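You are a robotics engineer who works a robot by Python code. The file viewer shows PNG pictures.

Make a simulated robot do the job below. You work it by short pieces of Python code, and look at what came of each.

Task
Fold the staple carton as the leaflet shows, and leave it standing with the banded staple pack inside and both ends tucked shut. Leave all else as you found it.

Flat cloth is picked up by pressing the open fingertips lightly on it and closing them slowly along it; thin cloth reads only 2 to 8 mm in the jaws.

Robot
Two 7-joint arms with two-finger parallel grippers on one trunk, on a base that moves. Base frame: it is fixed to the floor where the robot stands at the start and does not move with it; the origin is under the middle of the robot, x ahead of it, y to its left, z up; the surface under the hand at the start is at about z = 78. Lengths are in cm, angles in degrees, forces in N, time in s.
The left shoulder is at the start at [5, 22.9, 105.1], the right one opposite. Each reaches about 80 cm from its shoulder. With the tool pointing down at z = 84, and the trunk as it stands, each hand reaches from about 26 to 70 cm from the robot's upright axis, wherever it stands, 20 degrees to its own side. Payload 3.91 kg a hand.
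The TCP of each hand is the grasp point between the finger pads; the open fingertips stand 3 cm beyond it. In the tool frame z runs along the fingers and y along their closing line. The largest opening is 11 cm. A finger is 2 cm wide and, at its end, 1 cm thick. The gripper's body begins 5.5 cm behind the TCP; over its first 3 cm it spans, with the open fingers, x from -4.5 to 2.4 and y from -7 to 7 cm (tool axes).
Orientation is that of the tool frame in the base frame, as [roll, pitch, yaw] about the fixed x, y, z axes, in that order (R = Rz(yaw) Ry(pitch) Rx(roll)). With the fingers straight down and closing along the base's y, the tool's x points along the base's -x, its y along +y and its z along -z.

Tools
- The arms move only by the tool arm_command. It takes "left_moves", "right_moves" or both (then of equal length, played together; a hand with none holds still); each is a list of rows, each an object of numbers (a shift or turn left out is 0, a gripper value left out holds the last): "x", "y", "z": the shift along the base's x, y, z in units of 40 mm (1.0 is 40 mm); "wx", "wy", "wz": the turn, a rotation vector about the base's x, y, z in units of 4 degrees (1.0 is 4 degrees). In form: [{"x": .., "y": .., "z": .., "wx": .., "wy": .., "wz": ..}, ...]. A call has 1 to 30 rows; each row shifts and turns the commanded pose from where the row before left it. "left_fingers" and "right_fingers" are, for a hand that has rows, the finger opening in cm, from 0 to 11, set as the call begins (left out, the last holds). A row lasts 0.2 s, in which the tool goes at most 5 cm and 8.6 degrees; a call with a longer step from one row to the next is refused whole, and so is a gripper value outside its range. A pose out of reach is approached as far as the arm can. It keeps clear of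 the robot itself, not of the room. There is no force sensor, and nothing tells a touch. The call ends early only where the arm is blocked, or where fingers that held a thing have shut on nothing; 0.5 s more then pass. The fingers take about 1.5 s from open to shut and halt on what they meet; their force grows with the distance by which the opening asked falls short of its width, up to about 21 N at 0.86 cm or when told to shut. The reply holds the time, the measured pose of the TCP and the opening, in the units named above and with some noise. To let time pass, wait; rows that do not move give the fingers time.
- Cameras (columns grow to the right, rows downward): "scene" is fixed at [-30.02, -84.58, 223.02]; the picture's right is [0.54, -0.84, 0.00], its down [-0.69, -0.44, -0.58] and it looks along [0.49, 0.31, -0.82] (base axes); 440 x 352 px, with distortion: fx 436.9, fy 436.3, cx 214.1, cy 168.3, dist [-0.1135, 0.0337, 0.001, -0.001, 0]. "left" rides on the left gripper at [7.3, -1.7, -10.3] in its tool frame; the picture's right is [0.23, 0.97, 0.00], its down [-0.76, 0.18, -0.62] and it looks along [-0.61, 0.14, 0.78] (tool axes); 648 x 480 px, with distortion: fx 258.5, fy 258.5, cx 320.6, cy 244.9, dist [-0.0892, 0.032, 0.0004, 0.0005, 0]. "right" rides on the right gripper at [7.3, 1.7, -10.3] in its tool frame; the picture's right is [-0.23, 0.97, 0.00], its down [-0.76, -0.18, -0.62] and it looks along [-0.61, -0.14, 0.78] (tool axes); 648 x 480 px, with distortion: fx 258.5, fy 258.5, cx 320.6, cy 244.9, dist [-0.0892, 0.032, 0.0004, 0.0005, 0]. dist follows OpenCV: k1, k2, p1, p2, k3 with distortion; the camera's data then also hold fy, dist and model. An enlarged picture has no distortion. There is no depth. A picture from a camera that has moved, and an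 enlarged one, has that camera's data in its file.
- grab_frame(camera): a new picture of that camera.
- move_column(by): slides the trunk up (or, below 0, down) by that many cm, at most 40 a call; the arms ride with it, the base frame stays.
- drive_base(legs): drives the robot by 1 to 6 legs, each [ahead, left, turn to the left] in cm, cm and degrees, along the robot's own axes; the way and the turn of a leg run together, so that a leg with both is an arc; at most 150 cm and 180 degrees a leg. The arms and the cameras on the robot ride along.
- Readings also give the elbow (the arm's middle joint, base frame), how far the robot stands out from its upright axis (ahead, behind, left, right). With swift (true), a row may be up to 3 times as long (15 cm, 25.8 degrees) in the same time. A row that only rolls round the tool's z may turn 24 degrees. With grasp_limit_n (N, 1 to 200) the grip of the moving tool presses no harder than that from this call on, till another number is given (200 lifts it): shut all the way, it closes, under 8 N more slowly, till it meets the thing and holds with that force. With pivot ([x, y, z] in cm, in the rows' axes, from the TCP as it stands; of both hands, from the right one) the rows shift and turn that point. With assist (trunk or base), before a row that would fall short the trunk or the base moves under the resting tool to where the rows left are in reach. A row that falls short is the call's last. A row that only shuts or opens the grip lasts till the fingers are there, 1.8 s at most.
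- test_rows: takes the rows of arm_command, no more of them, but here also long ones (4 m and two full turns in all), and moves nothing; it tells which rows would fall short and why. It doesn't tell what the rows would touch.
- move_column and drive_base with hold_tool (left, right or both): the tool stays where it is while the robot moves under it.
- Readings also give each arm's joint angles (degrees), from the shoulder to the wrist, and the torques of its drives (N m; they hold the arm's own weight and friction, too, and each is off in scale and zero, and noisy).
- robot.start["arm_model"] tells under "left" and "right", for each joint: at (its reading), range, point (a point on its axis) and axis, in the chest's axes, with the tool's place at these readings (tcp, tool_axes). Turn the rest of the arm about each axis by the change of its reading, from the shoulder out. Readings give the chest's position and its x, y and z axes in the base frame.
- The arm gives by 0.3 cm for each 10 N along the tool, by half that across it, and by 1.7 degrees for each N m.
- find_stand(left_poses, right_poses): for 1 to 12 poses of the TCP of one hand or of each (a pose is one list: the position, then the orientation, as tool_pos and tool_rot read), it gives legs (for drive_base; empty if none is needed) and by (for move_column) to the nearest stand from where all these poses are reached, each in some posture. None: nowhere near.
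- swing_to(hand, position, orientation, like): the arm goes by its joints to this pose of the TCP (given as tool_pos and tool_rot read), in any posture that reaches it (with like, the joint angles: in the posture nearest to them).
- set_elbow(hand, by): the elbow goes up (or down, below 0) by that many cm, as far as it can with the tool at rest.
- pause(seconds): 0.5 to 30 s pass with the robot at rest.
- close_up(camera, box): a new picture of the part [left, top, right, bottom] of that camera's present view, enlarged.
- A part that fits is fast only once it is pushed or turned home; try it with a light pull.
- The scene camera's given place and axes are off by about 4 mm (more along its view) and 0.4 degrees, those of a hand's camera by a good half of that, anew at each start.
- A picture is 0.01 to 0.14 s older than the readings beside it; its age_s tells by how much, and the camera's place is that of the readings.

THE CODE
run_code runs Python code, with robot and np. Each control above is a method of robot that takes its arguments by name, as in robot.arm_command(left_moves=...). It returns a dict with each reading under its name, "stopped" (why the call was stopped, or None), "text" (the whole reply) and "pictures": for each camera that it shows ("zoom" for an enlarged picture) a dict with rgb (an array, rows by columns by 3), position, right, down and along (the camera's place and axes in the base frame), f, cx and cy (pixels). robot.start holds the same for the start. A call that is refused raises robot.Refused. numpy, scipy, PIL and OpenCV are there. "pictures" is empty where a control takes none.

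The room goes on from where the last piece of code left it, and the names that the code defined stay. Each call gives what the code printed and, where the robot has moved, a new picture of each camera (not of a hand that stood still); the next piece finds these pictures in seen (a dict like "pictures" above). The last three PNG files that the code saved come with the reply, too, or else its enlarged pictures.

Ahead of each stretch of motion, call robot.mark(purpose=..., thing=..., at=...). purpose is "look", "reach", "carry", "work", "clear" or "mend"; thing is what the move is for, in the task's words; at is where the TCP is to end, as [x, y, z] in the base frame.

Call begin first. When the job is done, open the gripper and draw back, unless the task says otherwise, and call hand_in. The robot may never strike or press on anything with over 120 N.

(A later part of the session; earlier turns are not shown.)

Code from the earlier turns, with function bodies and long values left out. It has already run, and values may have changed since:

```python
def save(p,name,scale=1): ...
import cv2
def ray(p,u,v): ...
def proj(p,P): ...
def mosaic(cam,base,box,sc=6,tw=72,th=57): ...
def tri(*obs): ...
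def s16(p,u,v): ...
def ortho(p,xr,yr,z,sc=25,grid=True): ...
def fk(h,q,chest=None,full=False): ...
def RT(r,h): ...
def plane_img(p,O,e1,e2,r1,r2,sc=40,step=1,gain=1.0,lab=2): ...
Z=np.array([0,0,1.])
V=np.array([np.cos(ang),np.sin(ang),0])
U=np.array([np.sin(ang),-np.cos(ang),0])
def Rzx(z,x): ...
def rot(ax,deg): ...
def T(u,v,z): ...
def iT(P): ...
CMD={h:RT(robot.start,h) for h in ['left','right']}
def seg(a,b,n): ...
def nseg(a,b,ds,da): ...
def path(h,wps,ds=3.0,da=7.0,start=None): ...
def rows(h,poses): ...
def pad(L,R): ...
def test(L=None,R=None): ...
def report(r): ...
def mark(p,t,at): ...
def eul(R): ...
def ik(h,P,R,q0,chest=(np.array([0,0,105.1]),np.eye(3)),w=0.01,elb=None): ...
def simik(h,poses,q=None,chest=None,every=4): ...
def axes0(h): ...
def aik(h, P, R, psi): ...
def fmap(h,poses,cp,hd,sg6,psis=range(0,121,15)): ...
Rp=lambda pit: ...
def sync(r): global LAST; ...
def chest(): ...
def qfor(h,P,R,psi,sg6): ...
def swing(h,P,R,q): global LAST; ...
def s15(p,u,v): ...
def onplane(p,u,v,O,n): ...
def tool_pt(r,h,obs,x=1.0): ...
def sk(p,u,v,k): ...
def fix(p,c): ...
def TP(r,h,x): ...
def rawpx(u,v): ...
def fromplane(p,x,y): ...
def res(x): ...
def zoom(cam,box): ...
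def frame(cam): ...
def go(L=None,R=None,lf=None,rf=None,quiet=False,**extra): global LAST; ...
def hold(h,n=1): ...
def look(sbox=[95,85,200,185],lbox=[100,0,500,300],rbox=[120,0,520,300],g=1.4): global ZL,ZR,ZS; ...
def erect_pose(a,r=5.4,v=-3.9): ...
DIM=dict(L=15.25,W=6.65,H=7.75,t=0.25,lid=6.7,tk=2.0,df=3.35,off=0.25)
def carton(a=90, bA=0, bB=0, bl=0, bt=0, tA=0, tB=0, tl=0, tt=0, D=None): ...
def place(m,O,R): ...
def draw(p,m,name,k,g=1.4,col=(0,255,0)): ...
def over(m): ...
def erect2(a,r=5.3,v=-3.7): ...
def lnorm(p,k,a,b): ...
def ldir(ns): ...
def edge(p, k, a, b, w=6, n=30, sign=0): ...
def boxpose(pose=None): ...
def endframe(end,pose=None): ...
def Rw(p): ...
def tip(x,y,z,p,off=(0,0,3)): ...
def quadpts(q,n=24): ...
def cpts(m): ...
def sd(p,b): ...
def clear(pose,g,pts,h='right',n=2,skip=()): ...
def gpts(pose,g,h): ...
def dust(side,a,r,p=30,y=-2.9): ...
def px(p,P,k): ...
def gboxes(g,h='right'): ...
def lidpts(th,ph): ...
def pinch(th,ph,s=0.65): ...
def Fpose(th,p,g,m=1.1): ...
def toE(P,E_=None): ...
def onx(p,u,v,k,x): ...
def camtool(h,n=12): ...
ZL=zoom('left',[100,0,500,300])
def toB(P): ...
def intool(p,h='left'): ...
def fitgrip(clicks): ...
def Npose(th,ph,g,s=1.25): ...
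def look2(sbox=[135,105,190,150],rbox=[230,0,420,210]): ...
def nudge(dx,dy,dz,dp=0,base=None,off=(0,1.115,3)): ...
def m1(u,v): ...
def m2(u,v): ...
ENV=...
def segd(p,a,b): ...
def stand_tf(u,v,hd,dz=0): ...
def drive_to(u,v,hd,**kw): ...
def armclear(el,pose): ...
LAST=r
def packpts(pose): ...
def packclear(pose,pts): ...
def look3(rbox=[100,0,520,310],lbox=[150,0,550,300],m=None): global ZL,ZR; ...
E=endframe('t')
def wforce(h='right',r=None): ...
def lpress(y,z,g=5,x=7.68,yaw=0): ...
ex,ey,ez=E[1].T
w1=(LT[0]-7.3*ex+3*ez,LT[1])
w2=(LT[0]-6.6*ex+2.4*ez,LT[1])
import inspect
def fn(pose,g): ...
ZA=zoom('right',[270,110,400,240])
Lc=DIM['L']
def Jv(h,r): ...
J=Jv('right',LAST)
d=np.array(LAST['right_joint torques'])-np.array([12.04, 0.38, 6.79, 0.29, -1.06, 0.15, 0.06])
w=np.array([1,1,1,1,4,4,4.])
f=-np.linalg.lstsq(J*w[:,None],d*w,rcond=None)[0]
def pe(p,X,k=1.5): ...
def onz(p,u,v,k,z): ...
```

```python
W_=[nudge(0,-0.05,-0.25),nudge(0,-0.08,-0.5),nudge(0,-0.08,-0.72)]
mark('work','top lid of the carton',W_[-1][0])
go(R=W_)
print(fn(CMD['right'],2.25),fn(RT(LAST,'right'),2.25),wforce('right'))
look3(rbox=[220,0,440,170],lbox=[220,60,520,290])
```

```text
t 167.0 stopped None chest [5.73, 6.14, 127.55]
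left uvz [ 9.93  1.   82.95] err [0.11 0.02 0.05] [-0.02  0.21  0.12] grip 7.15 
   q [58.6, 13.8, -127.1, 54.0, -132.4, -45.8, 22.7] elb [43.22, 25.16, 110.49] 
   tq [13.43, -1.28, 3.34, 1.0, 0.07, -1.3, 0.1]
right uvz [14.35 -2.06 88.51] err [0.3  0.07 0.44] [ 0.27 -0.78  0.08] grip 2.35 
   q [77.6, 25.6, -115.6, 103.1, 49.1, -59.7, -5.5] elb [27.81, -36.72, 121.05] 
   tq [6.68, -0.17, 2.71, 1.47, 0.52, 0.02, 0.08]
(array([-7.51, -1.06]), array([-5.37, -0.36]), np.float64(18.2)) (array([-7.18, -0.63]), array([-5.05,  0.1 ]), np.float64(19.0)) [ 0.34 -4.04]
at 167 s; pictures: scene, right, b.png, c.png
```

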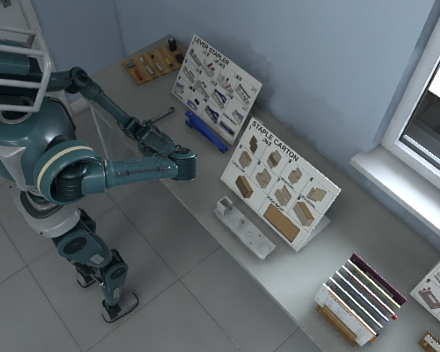

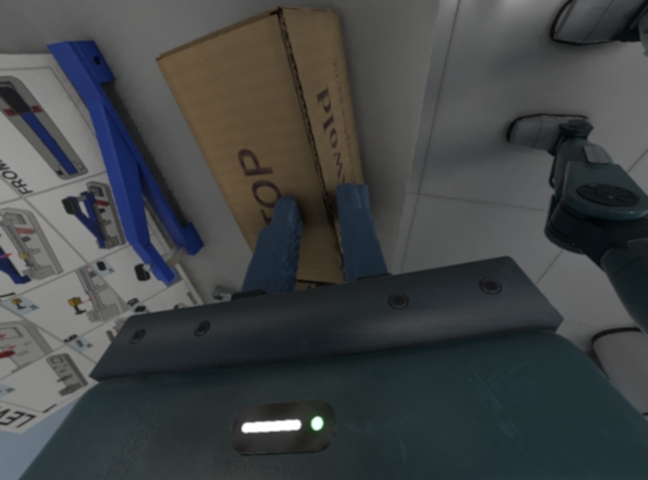

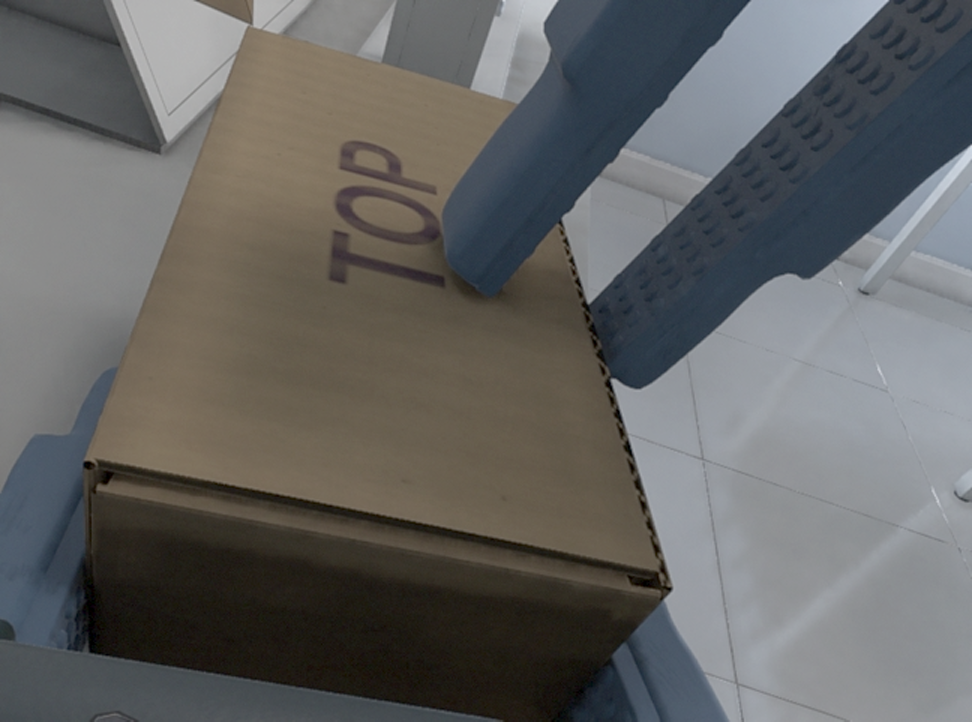

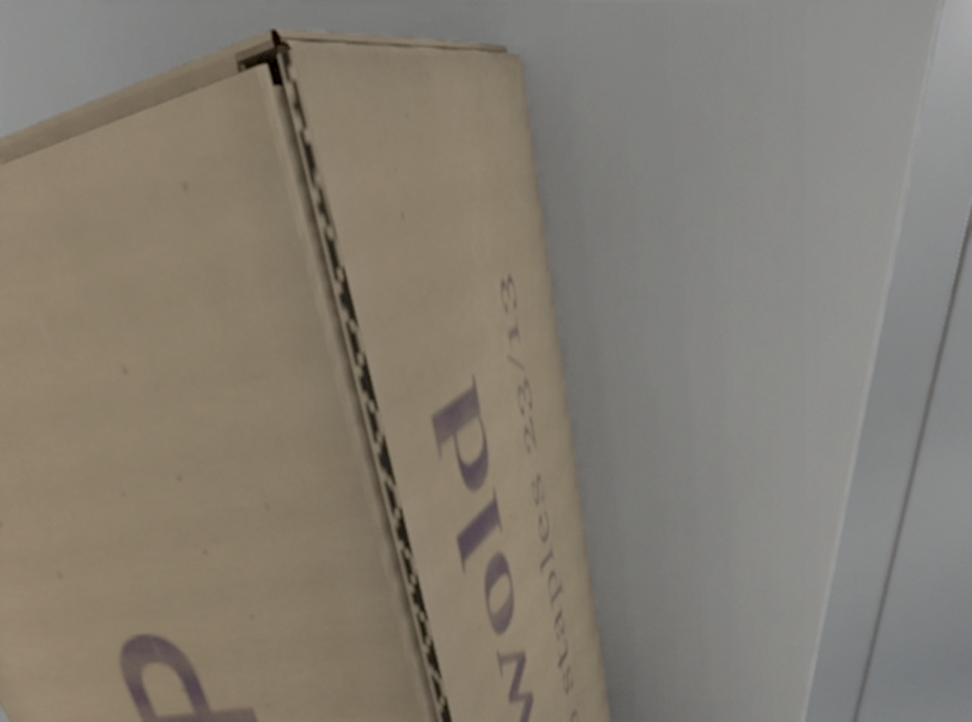

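```python
h_=onx(ZL,90,464,1.5,0);c_=onx(ZL,659,576,1.5,0);print('hinge',h_.round(2),'crease',c_.round(2),'rim',onx(ZL,669,593,1.5,-0.1).round(2),'dust hinge',onx(ZL,98,489,1.5,-0.1).round(2),onx(ZL,660,595,1.5,-0.1).round(2))
look3(rbox=[250,0,340,68],lbox=[230,190,460,270])
```

```text
hinge [0.   0.24 0.1 ] crease [ 0.   -6.65  0.07] rim [-0.1  -6.85 -0.09] dust hinge [-0.1   0.13 -0.16] [-0.1  -6.77 -0.15]
at 167 s; pictures: b.png, c.png
```

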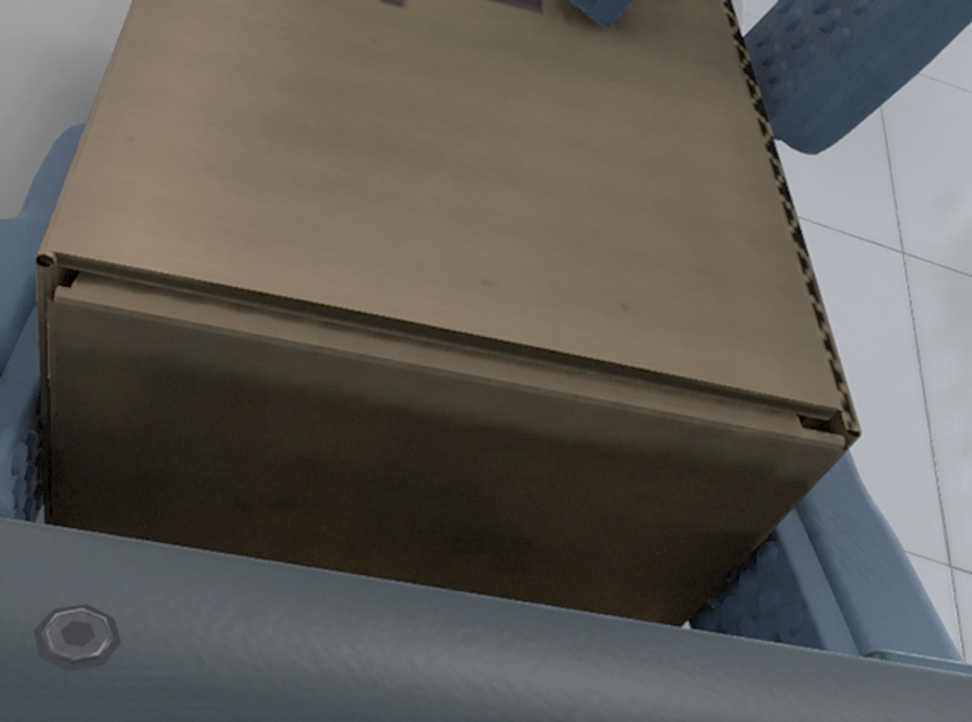

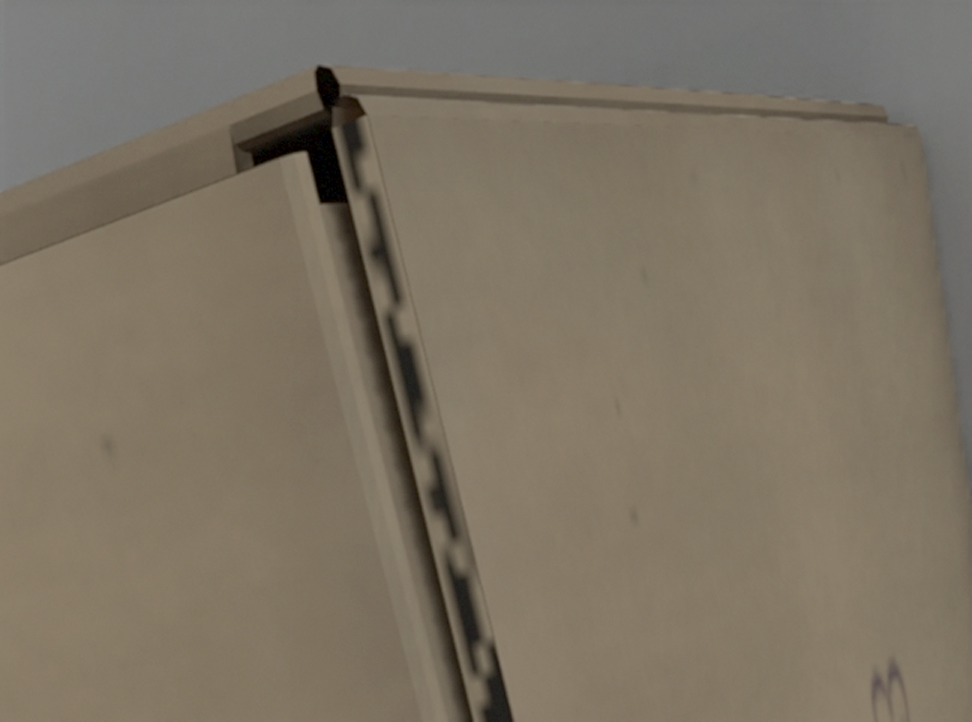

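```python
W_=[nudge(0,0.2,0.6),nudge(0,0.1,1.6),nudge(0.3,-0.5,3.0),nudge(1.5,-2,4.6,4),nudge(3.5,-3.5,6,8)]
mark('clear','top lid of the carton',W_[-1][0])
go(R=W_)
look3(rbox=[150,0,520,300],lbox=[220,60,520,290])
print('hinge',onx(ZL,90,464,1.5,0).round(2))
```

```text
t 168.5 stopped None chest [5.78, 6.12, 127.53]
left uvz [ 9.93  1.   82.96] err [0.11 0.02 0.06] [-0.11  0.36 -0.26] grip 7.15 
   q [58.7, 13.9, -127.1, 54.1, -132.4, -45.7, 22.7] elb [43.22, 25.16, 110.49] 
   tq [13.5, -0.31, 3.73, 0.67, 0.26, -0.78, -0.08]
right uvz [18.56 -5.58 94.21] err [0.01 0.08 0.13] [ 0.22 -0.27  0.08] grip 2.22 
   q [83.0, 37.6, -117.5, 123.0, 37.9, -65.7, 2.8] elb [23.51, -41.36, 123.36] 
   tq [9.94, -0.03, 5.58, 1.66, -0.27, -0.04, -0.01]
hinge [0.   0.31 0.21]
at 168 s; pictures: scene, right, b.png, c.png
```

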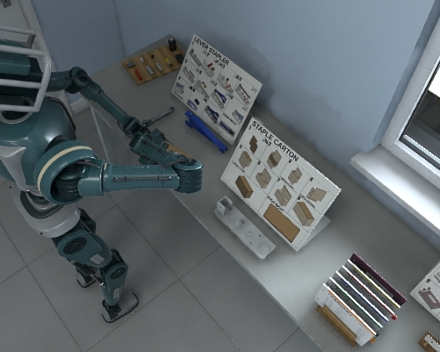

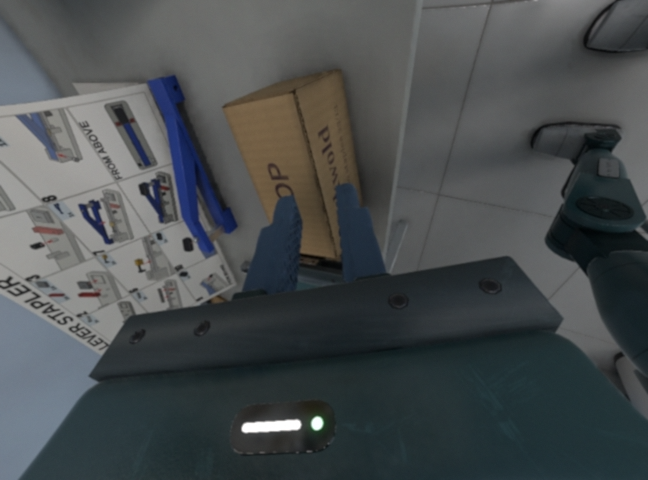

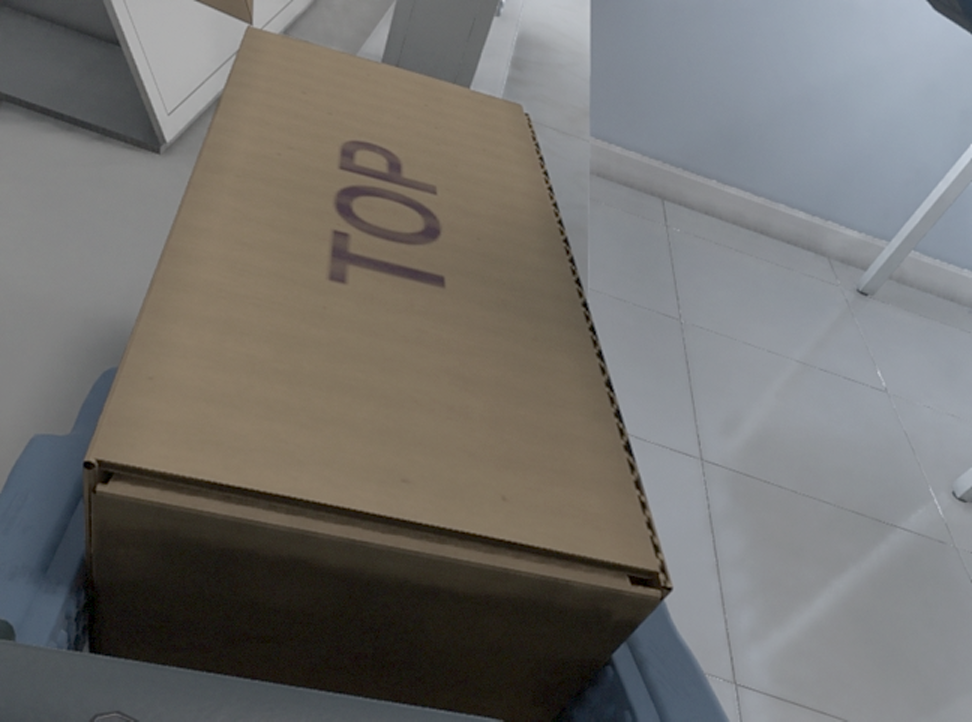

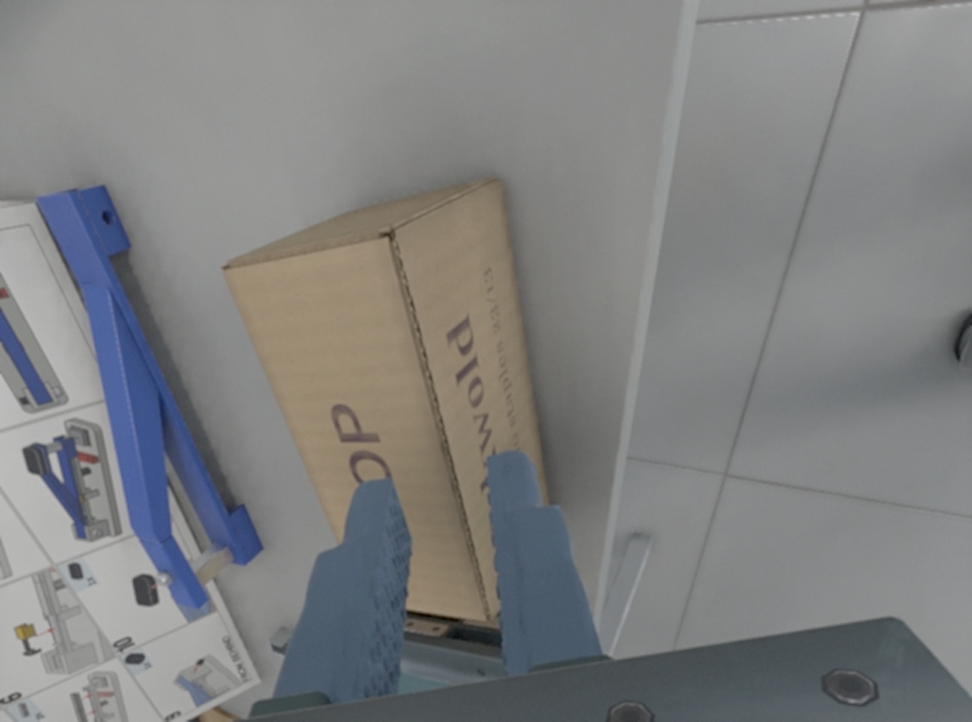

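```python
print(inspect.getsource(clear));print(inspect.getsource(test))
print(type(ENV), getattr(ENV,'shape',None) or {k:np.shape(v) for k,v in ENV.items()})
PL,RL=CMD['left'];print(iT(PL).round(2),iT(w1[0] if isinstance(w1,tuple) else w1).round(2),iT(w2[0] if isinstance(w2,tuple) else w2).round(2))
print('ex',[round(float(ex@a),2) for a in (U,V,Z)],'toolz',[round(float(RL[:,2]@a),2) for a in (U,V,Z)])
print('carton corners',[iT(E[0]+E[1]@np.array([x,y,0.])).round(1) for x in (0,15.25) for y in (0,-6.8)])
```

```text
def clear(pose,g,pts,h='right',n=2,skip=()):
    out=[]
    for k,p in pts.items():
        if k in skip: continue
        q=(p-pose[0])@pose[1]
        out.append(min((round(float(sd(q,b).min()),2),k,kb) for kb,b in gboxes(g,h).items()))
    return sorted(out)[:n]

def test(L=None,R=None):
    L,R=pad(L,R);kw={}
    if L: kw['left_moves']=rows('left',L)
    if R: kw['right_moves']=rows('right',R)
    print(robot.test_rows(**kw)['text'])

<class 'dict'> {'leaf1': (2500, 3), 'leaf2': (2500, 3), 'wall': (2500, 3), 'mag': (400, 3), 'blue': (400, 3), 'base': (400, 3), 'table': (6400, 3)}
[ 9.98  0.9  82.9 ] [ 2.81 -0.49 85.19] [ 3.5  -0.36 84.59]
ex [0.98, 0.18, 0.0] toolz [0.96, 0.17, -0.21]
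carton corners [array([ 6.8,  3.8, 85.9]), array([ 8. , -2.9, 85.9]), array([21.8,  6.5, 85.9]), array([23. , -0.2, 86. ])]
at 168 s; pictures: none, as the robot has not moved
```

```python
PR,RR=CMD['right']
Lp=path('left',[(PL-3.5*ex+1.2*Z,RL,2),(PL-7.0*ex+3.5*Z,RL,2),(PL-8.8*ex+7.5*Z-1*V,RL,2),(PL-10*ex+14*Z-4*V,RL,3)])
Rp=path('right',[(T(33,-8,101),Rw(20),len(Lp))])
g=np.array([[x,y,z] for x in np.linspace(-0.2,15.4,30) for y in np.linspace(-6.95,0.35,15) for z in np.linspace(-7.8,0.2,12)])
env=dict(ENV);env['carton']=E[0]+g@E[1].T
for p,q in zip(Lp,Rp): print(iT(p[0]).round(1),clear(p,10,env,'left',3),clear(q,8,env,'right',1))
test(Lp,Rp)
```

```text
[ 8.3  0.6 83.5] [(1.26, 'carton', 'fin-'), (2.11, 'mag', 'wrist'), (2.15, 'table', 'cam2')] [(7.7, 'carton', 'tip-')]
[ 6.5  0.3 84.1] [(1.26, 'carton', 'tip-'), (2.32, 'mag', 'wrist'), (2.75, 'table', 'cam2')] [(8.43, 'carton', 'tip-')]
[ 4.8 -0.  85.2] [(1.26, 'carton', 'tip-'), (3.06, 'mag', 'wrist'), (3.89, 'table', 'cam2')] [(9.18, 'carton', 'tip-')]
[ 3.1 -0.3 86.4] [(1.71, 'carton', 'tip-'), (3.81, 'mag', 'wrist'), (5.04, 'table', 'cam2')] [(9.97, 'carton', 'tip-')]
[ 2.2 -1.  88.4] [(2.67, 'carton', 'tip-'), (5.59, 'mag', 'wrist'), (7.04, 'table', 'cam2')] [(10.84, 'carton', 'tip-')]
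[ 1.3 -1.7 90.4] [(4.38, 'carton', 'tip-'), (7.17, 'mag', 'cam2'), (9.03, 'table', 'cam2')] [(11.9, 'carton', 'tip-')]
[ 0.9 -2.7 92.5] [(6.3, 'carton', 'tip-'), (9.19, 'mag', 'cam2'), (11.2, 'table', 'cam2')] [(13.13, 'carton', 'tip-')]
[ 0.5 -3.8 94.7] [(8.39, 'carton', 'tip-'), (11.29, 'mag', 'cam2'), (13.36, 'table', 'cam2')] [(14.46, 'carton', 'tip-')]
[ 0.1 -4.9 96.9] [(10.53, 'carton', 'tip-'), (13.43, 'mag', 'cam2'), (15.53, 'table', 'cam2')] [(15.89, 'carton', 'tip-')]
every row is in reach
at 168 s; pictures: scene
```

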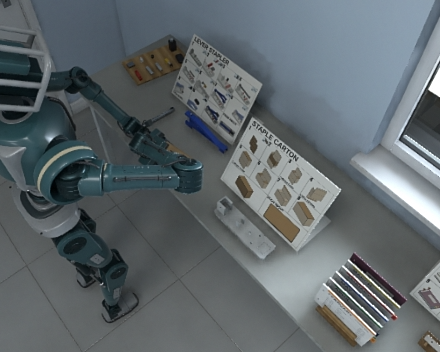

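```python
mark('clear','staple carton',Lp[-1][0])
go(L=hold('left',1),lf=10,quiet=True)
print({k:v for k,v in LAST.items() if 'open' in k or 'grip' in k or 'finger' in k})
go(L=Lp,R=Rp,rf=8)
look3(rbox=[150,50,500,330],lbox=[150,50,500,330])
```

```text
{'left_grip_width': 9.97, 'right_grip_width': 2.22}
t 171.5 stopped None chest [5.77, 6.11, 127.54]
left uvz [ 0.07 -4.88 96.88] err [0.01 0.07 0.  ] [ 0.35 -0.11 -0.21] grip 9.97 
   q [79.9, 46.0, -130.2, 101.8, -134.4, -33.0, 16.3] elb [44.33, 40.78, 122.78] 
   tq [10.69, 0.49, 4.75, 1.75, 0.06, -0.99, 0.0]
right uvz [ 32.87  -8.02 101.08] err [0.02 0.13 0.08] [ 0.25 -0.01 -0.02] grip 8.03 
   q [99.7, 70.9, -121.3, 133.7, 58.5, -61.0, -29.1] elb [7.48, -48.18, 128.7] 
   tq [6.4, -1.6, 5.67, 0.97, -0.26, 0.09, 0.06]
at 171 s; pictures: scene, right, left, b.png, c.png
```

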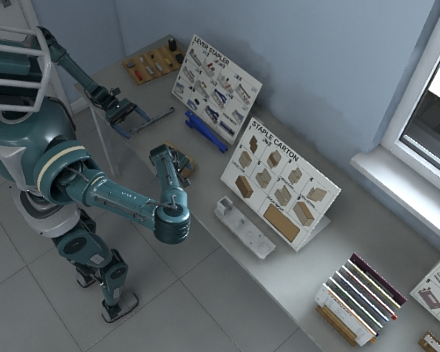

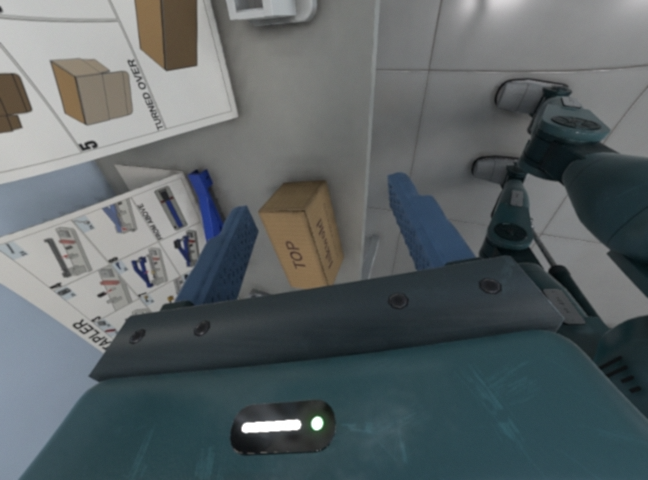

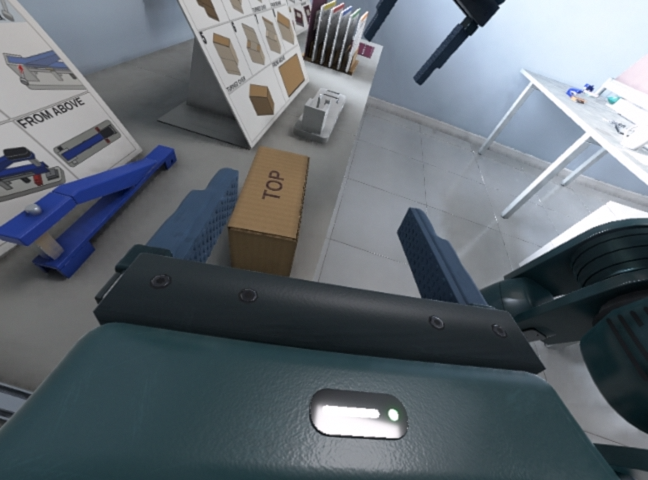

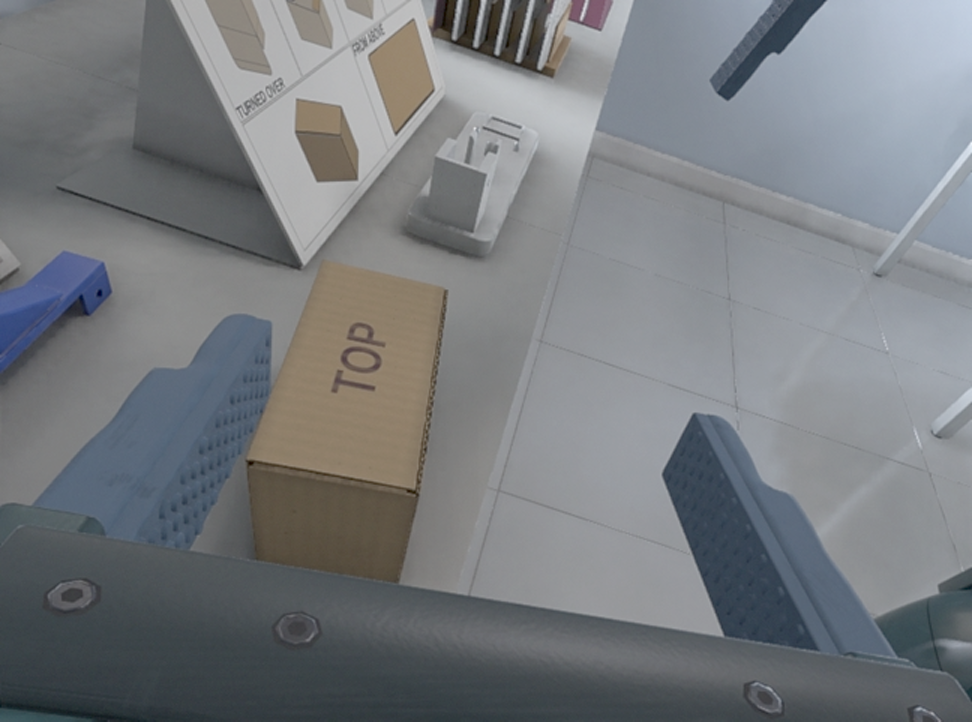

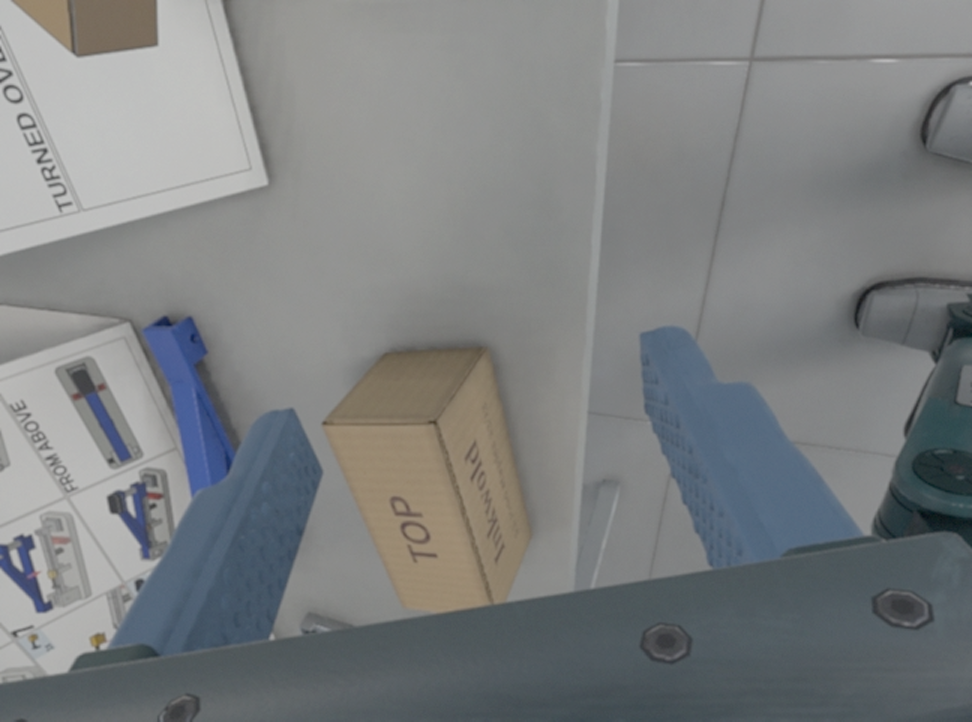

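```python
LAST=robot.pause(seconds=2)
look3(rbox=[240,165,370,300],lbox=[200,135,340,285])
a=robot.start['pictures']['scene']['rgb'];b=robot.grab_frame(camera='scene')['pictures']['scene']['rgb']
save(cv2.resize(np.hstack([a[:,90:],b[:,90:]]),None,fx=2,fy=2,interpolation=cv2.INTER_CUBIC),'a.png')
```

```text
at 173 s; pictures: scene, b.png, c.png, a.png
```

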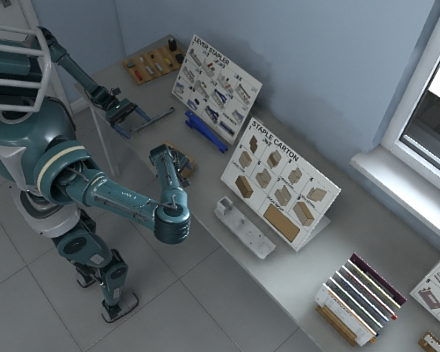

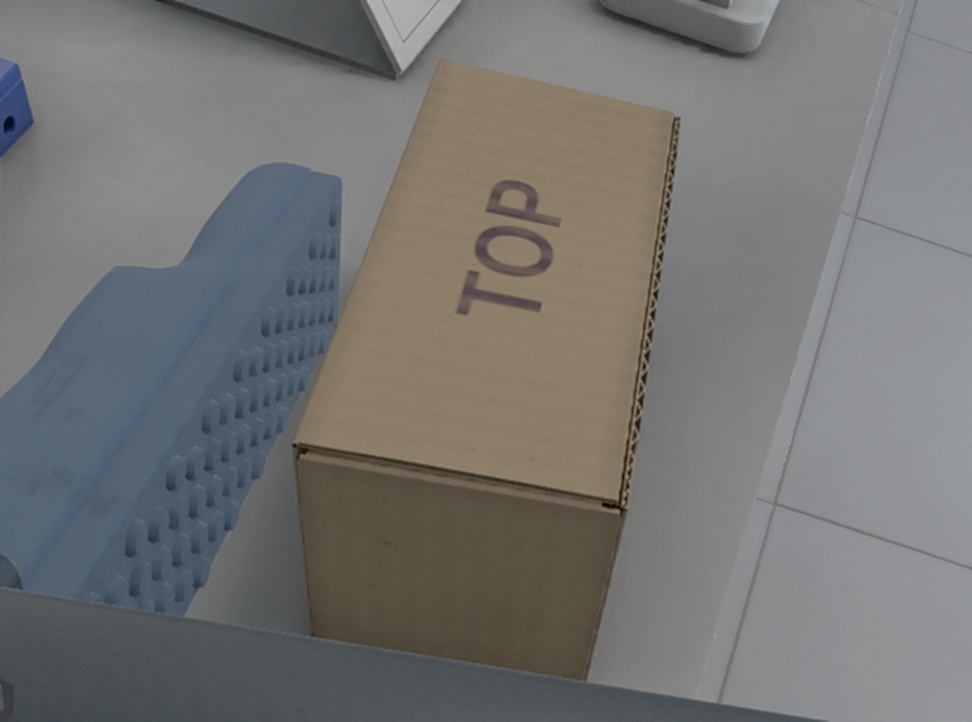

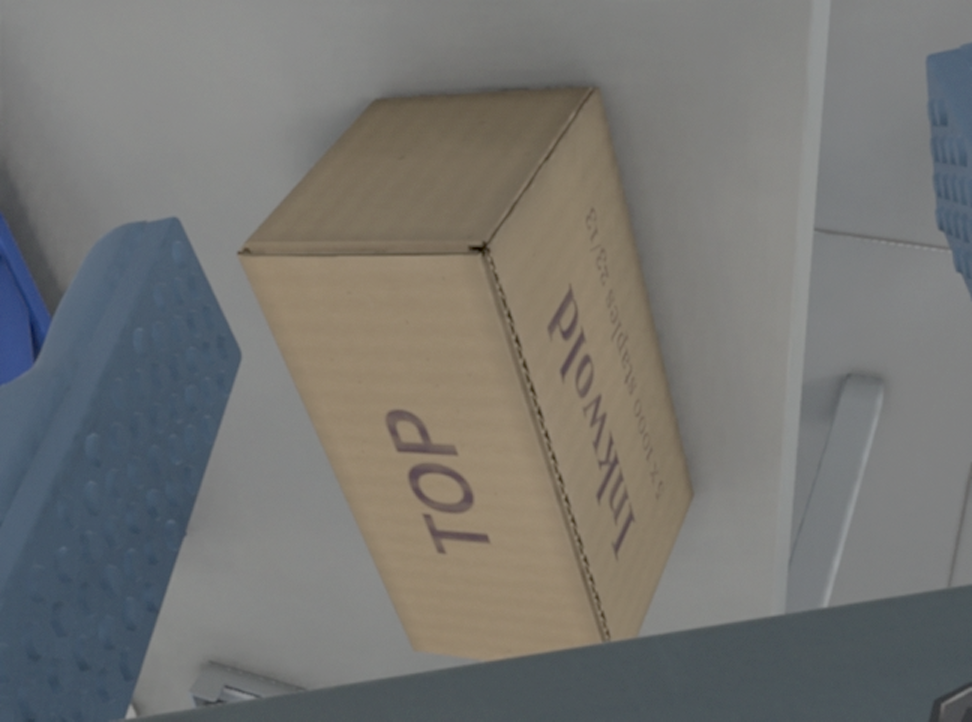

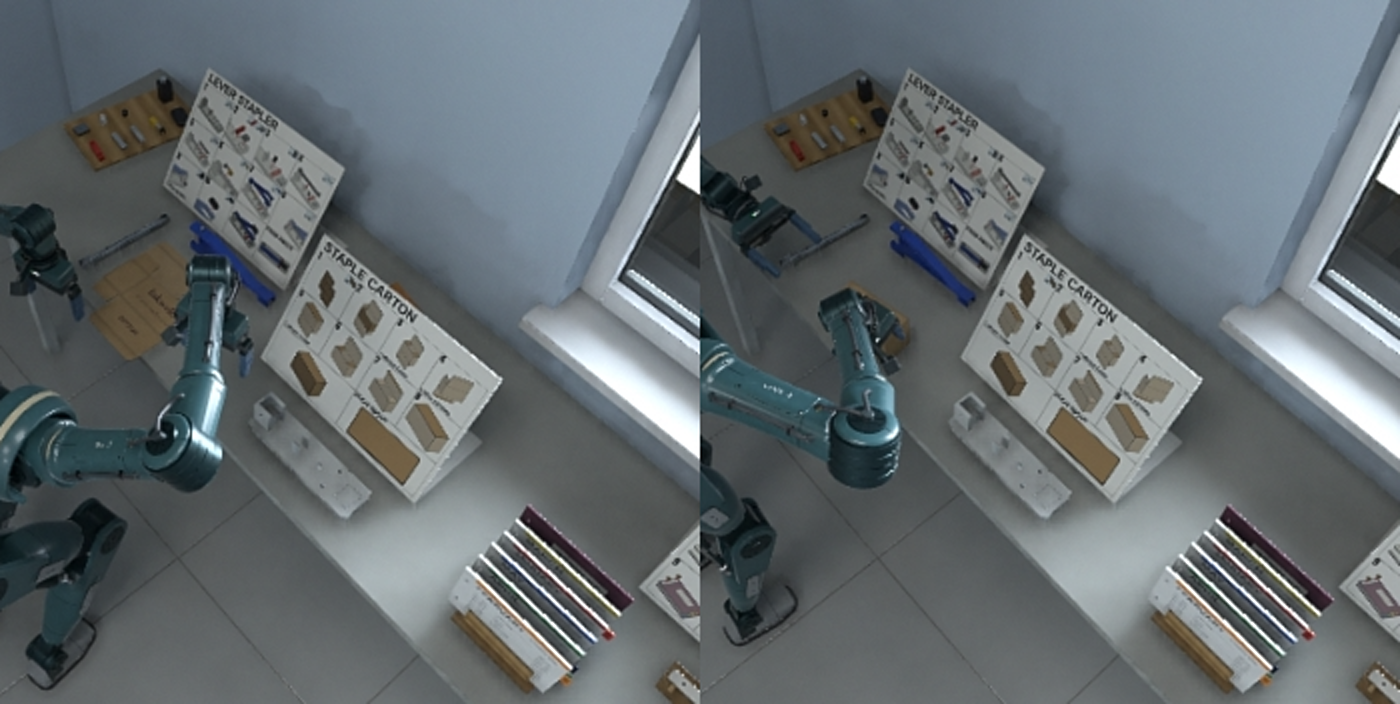

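Request:
hand_in()

```text
Handed in.
```

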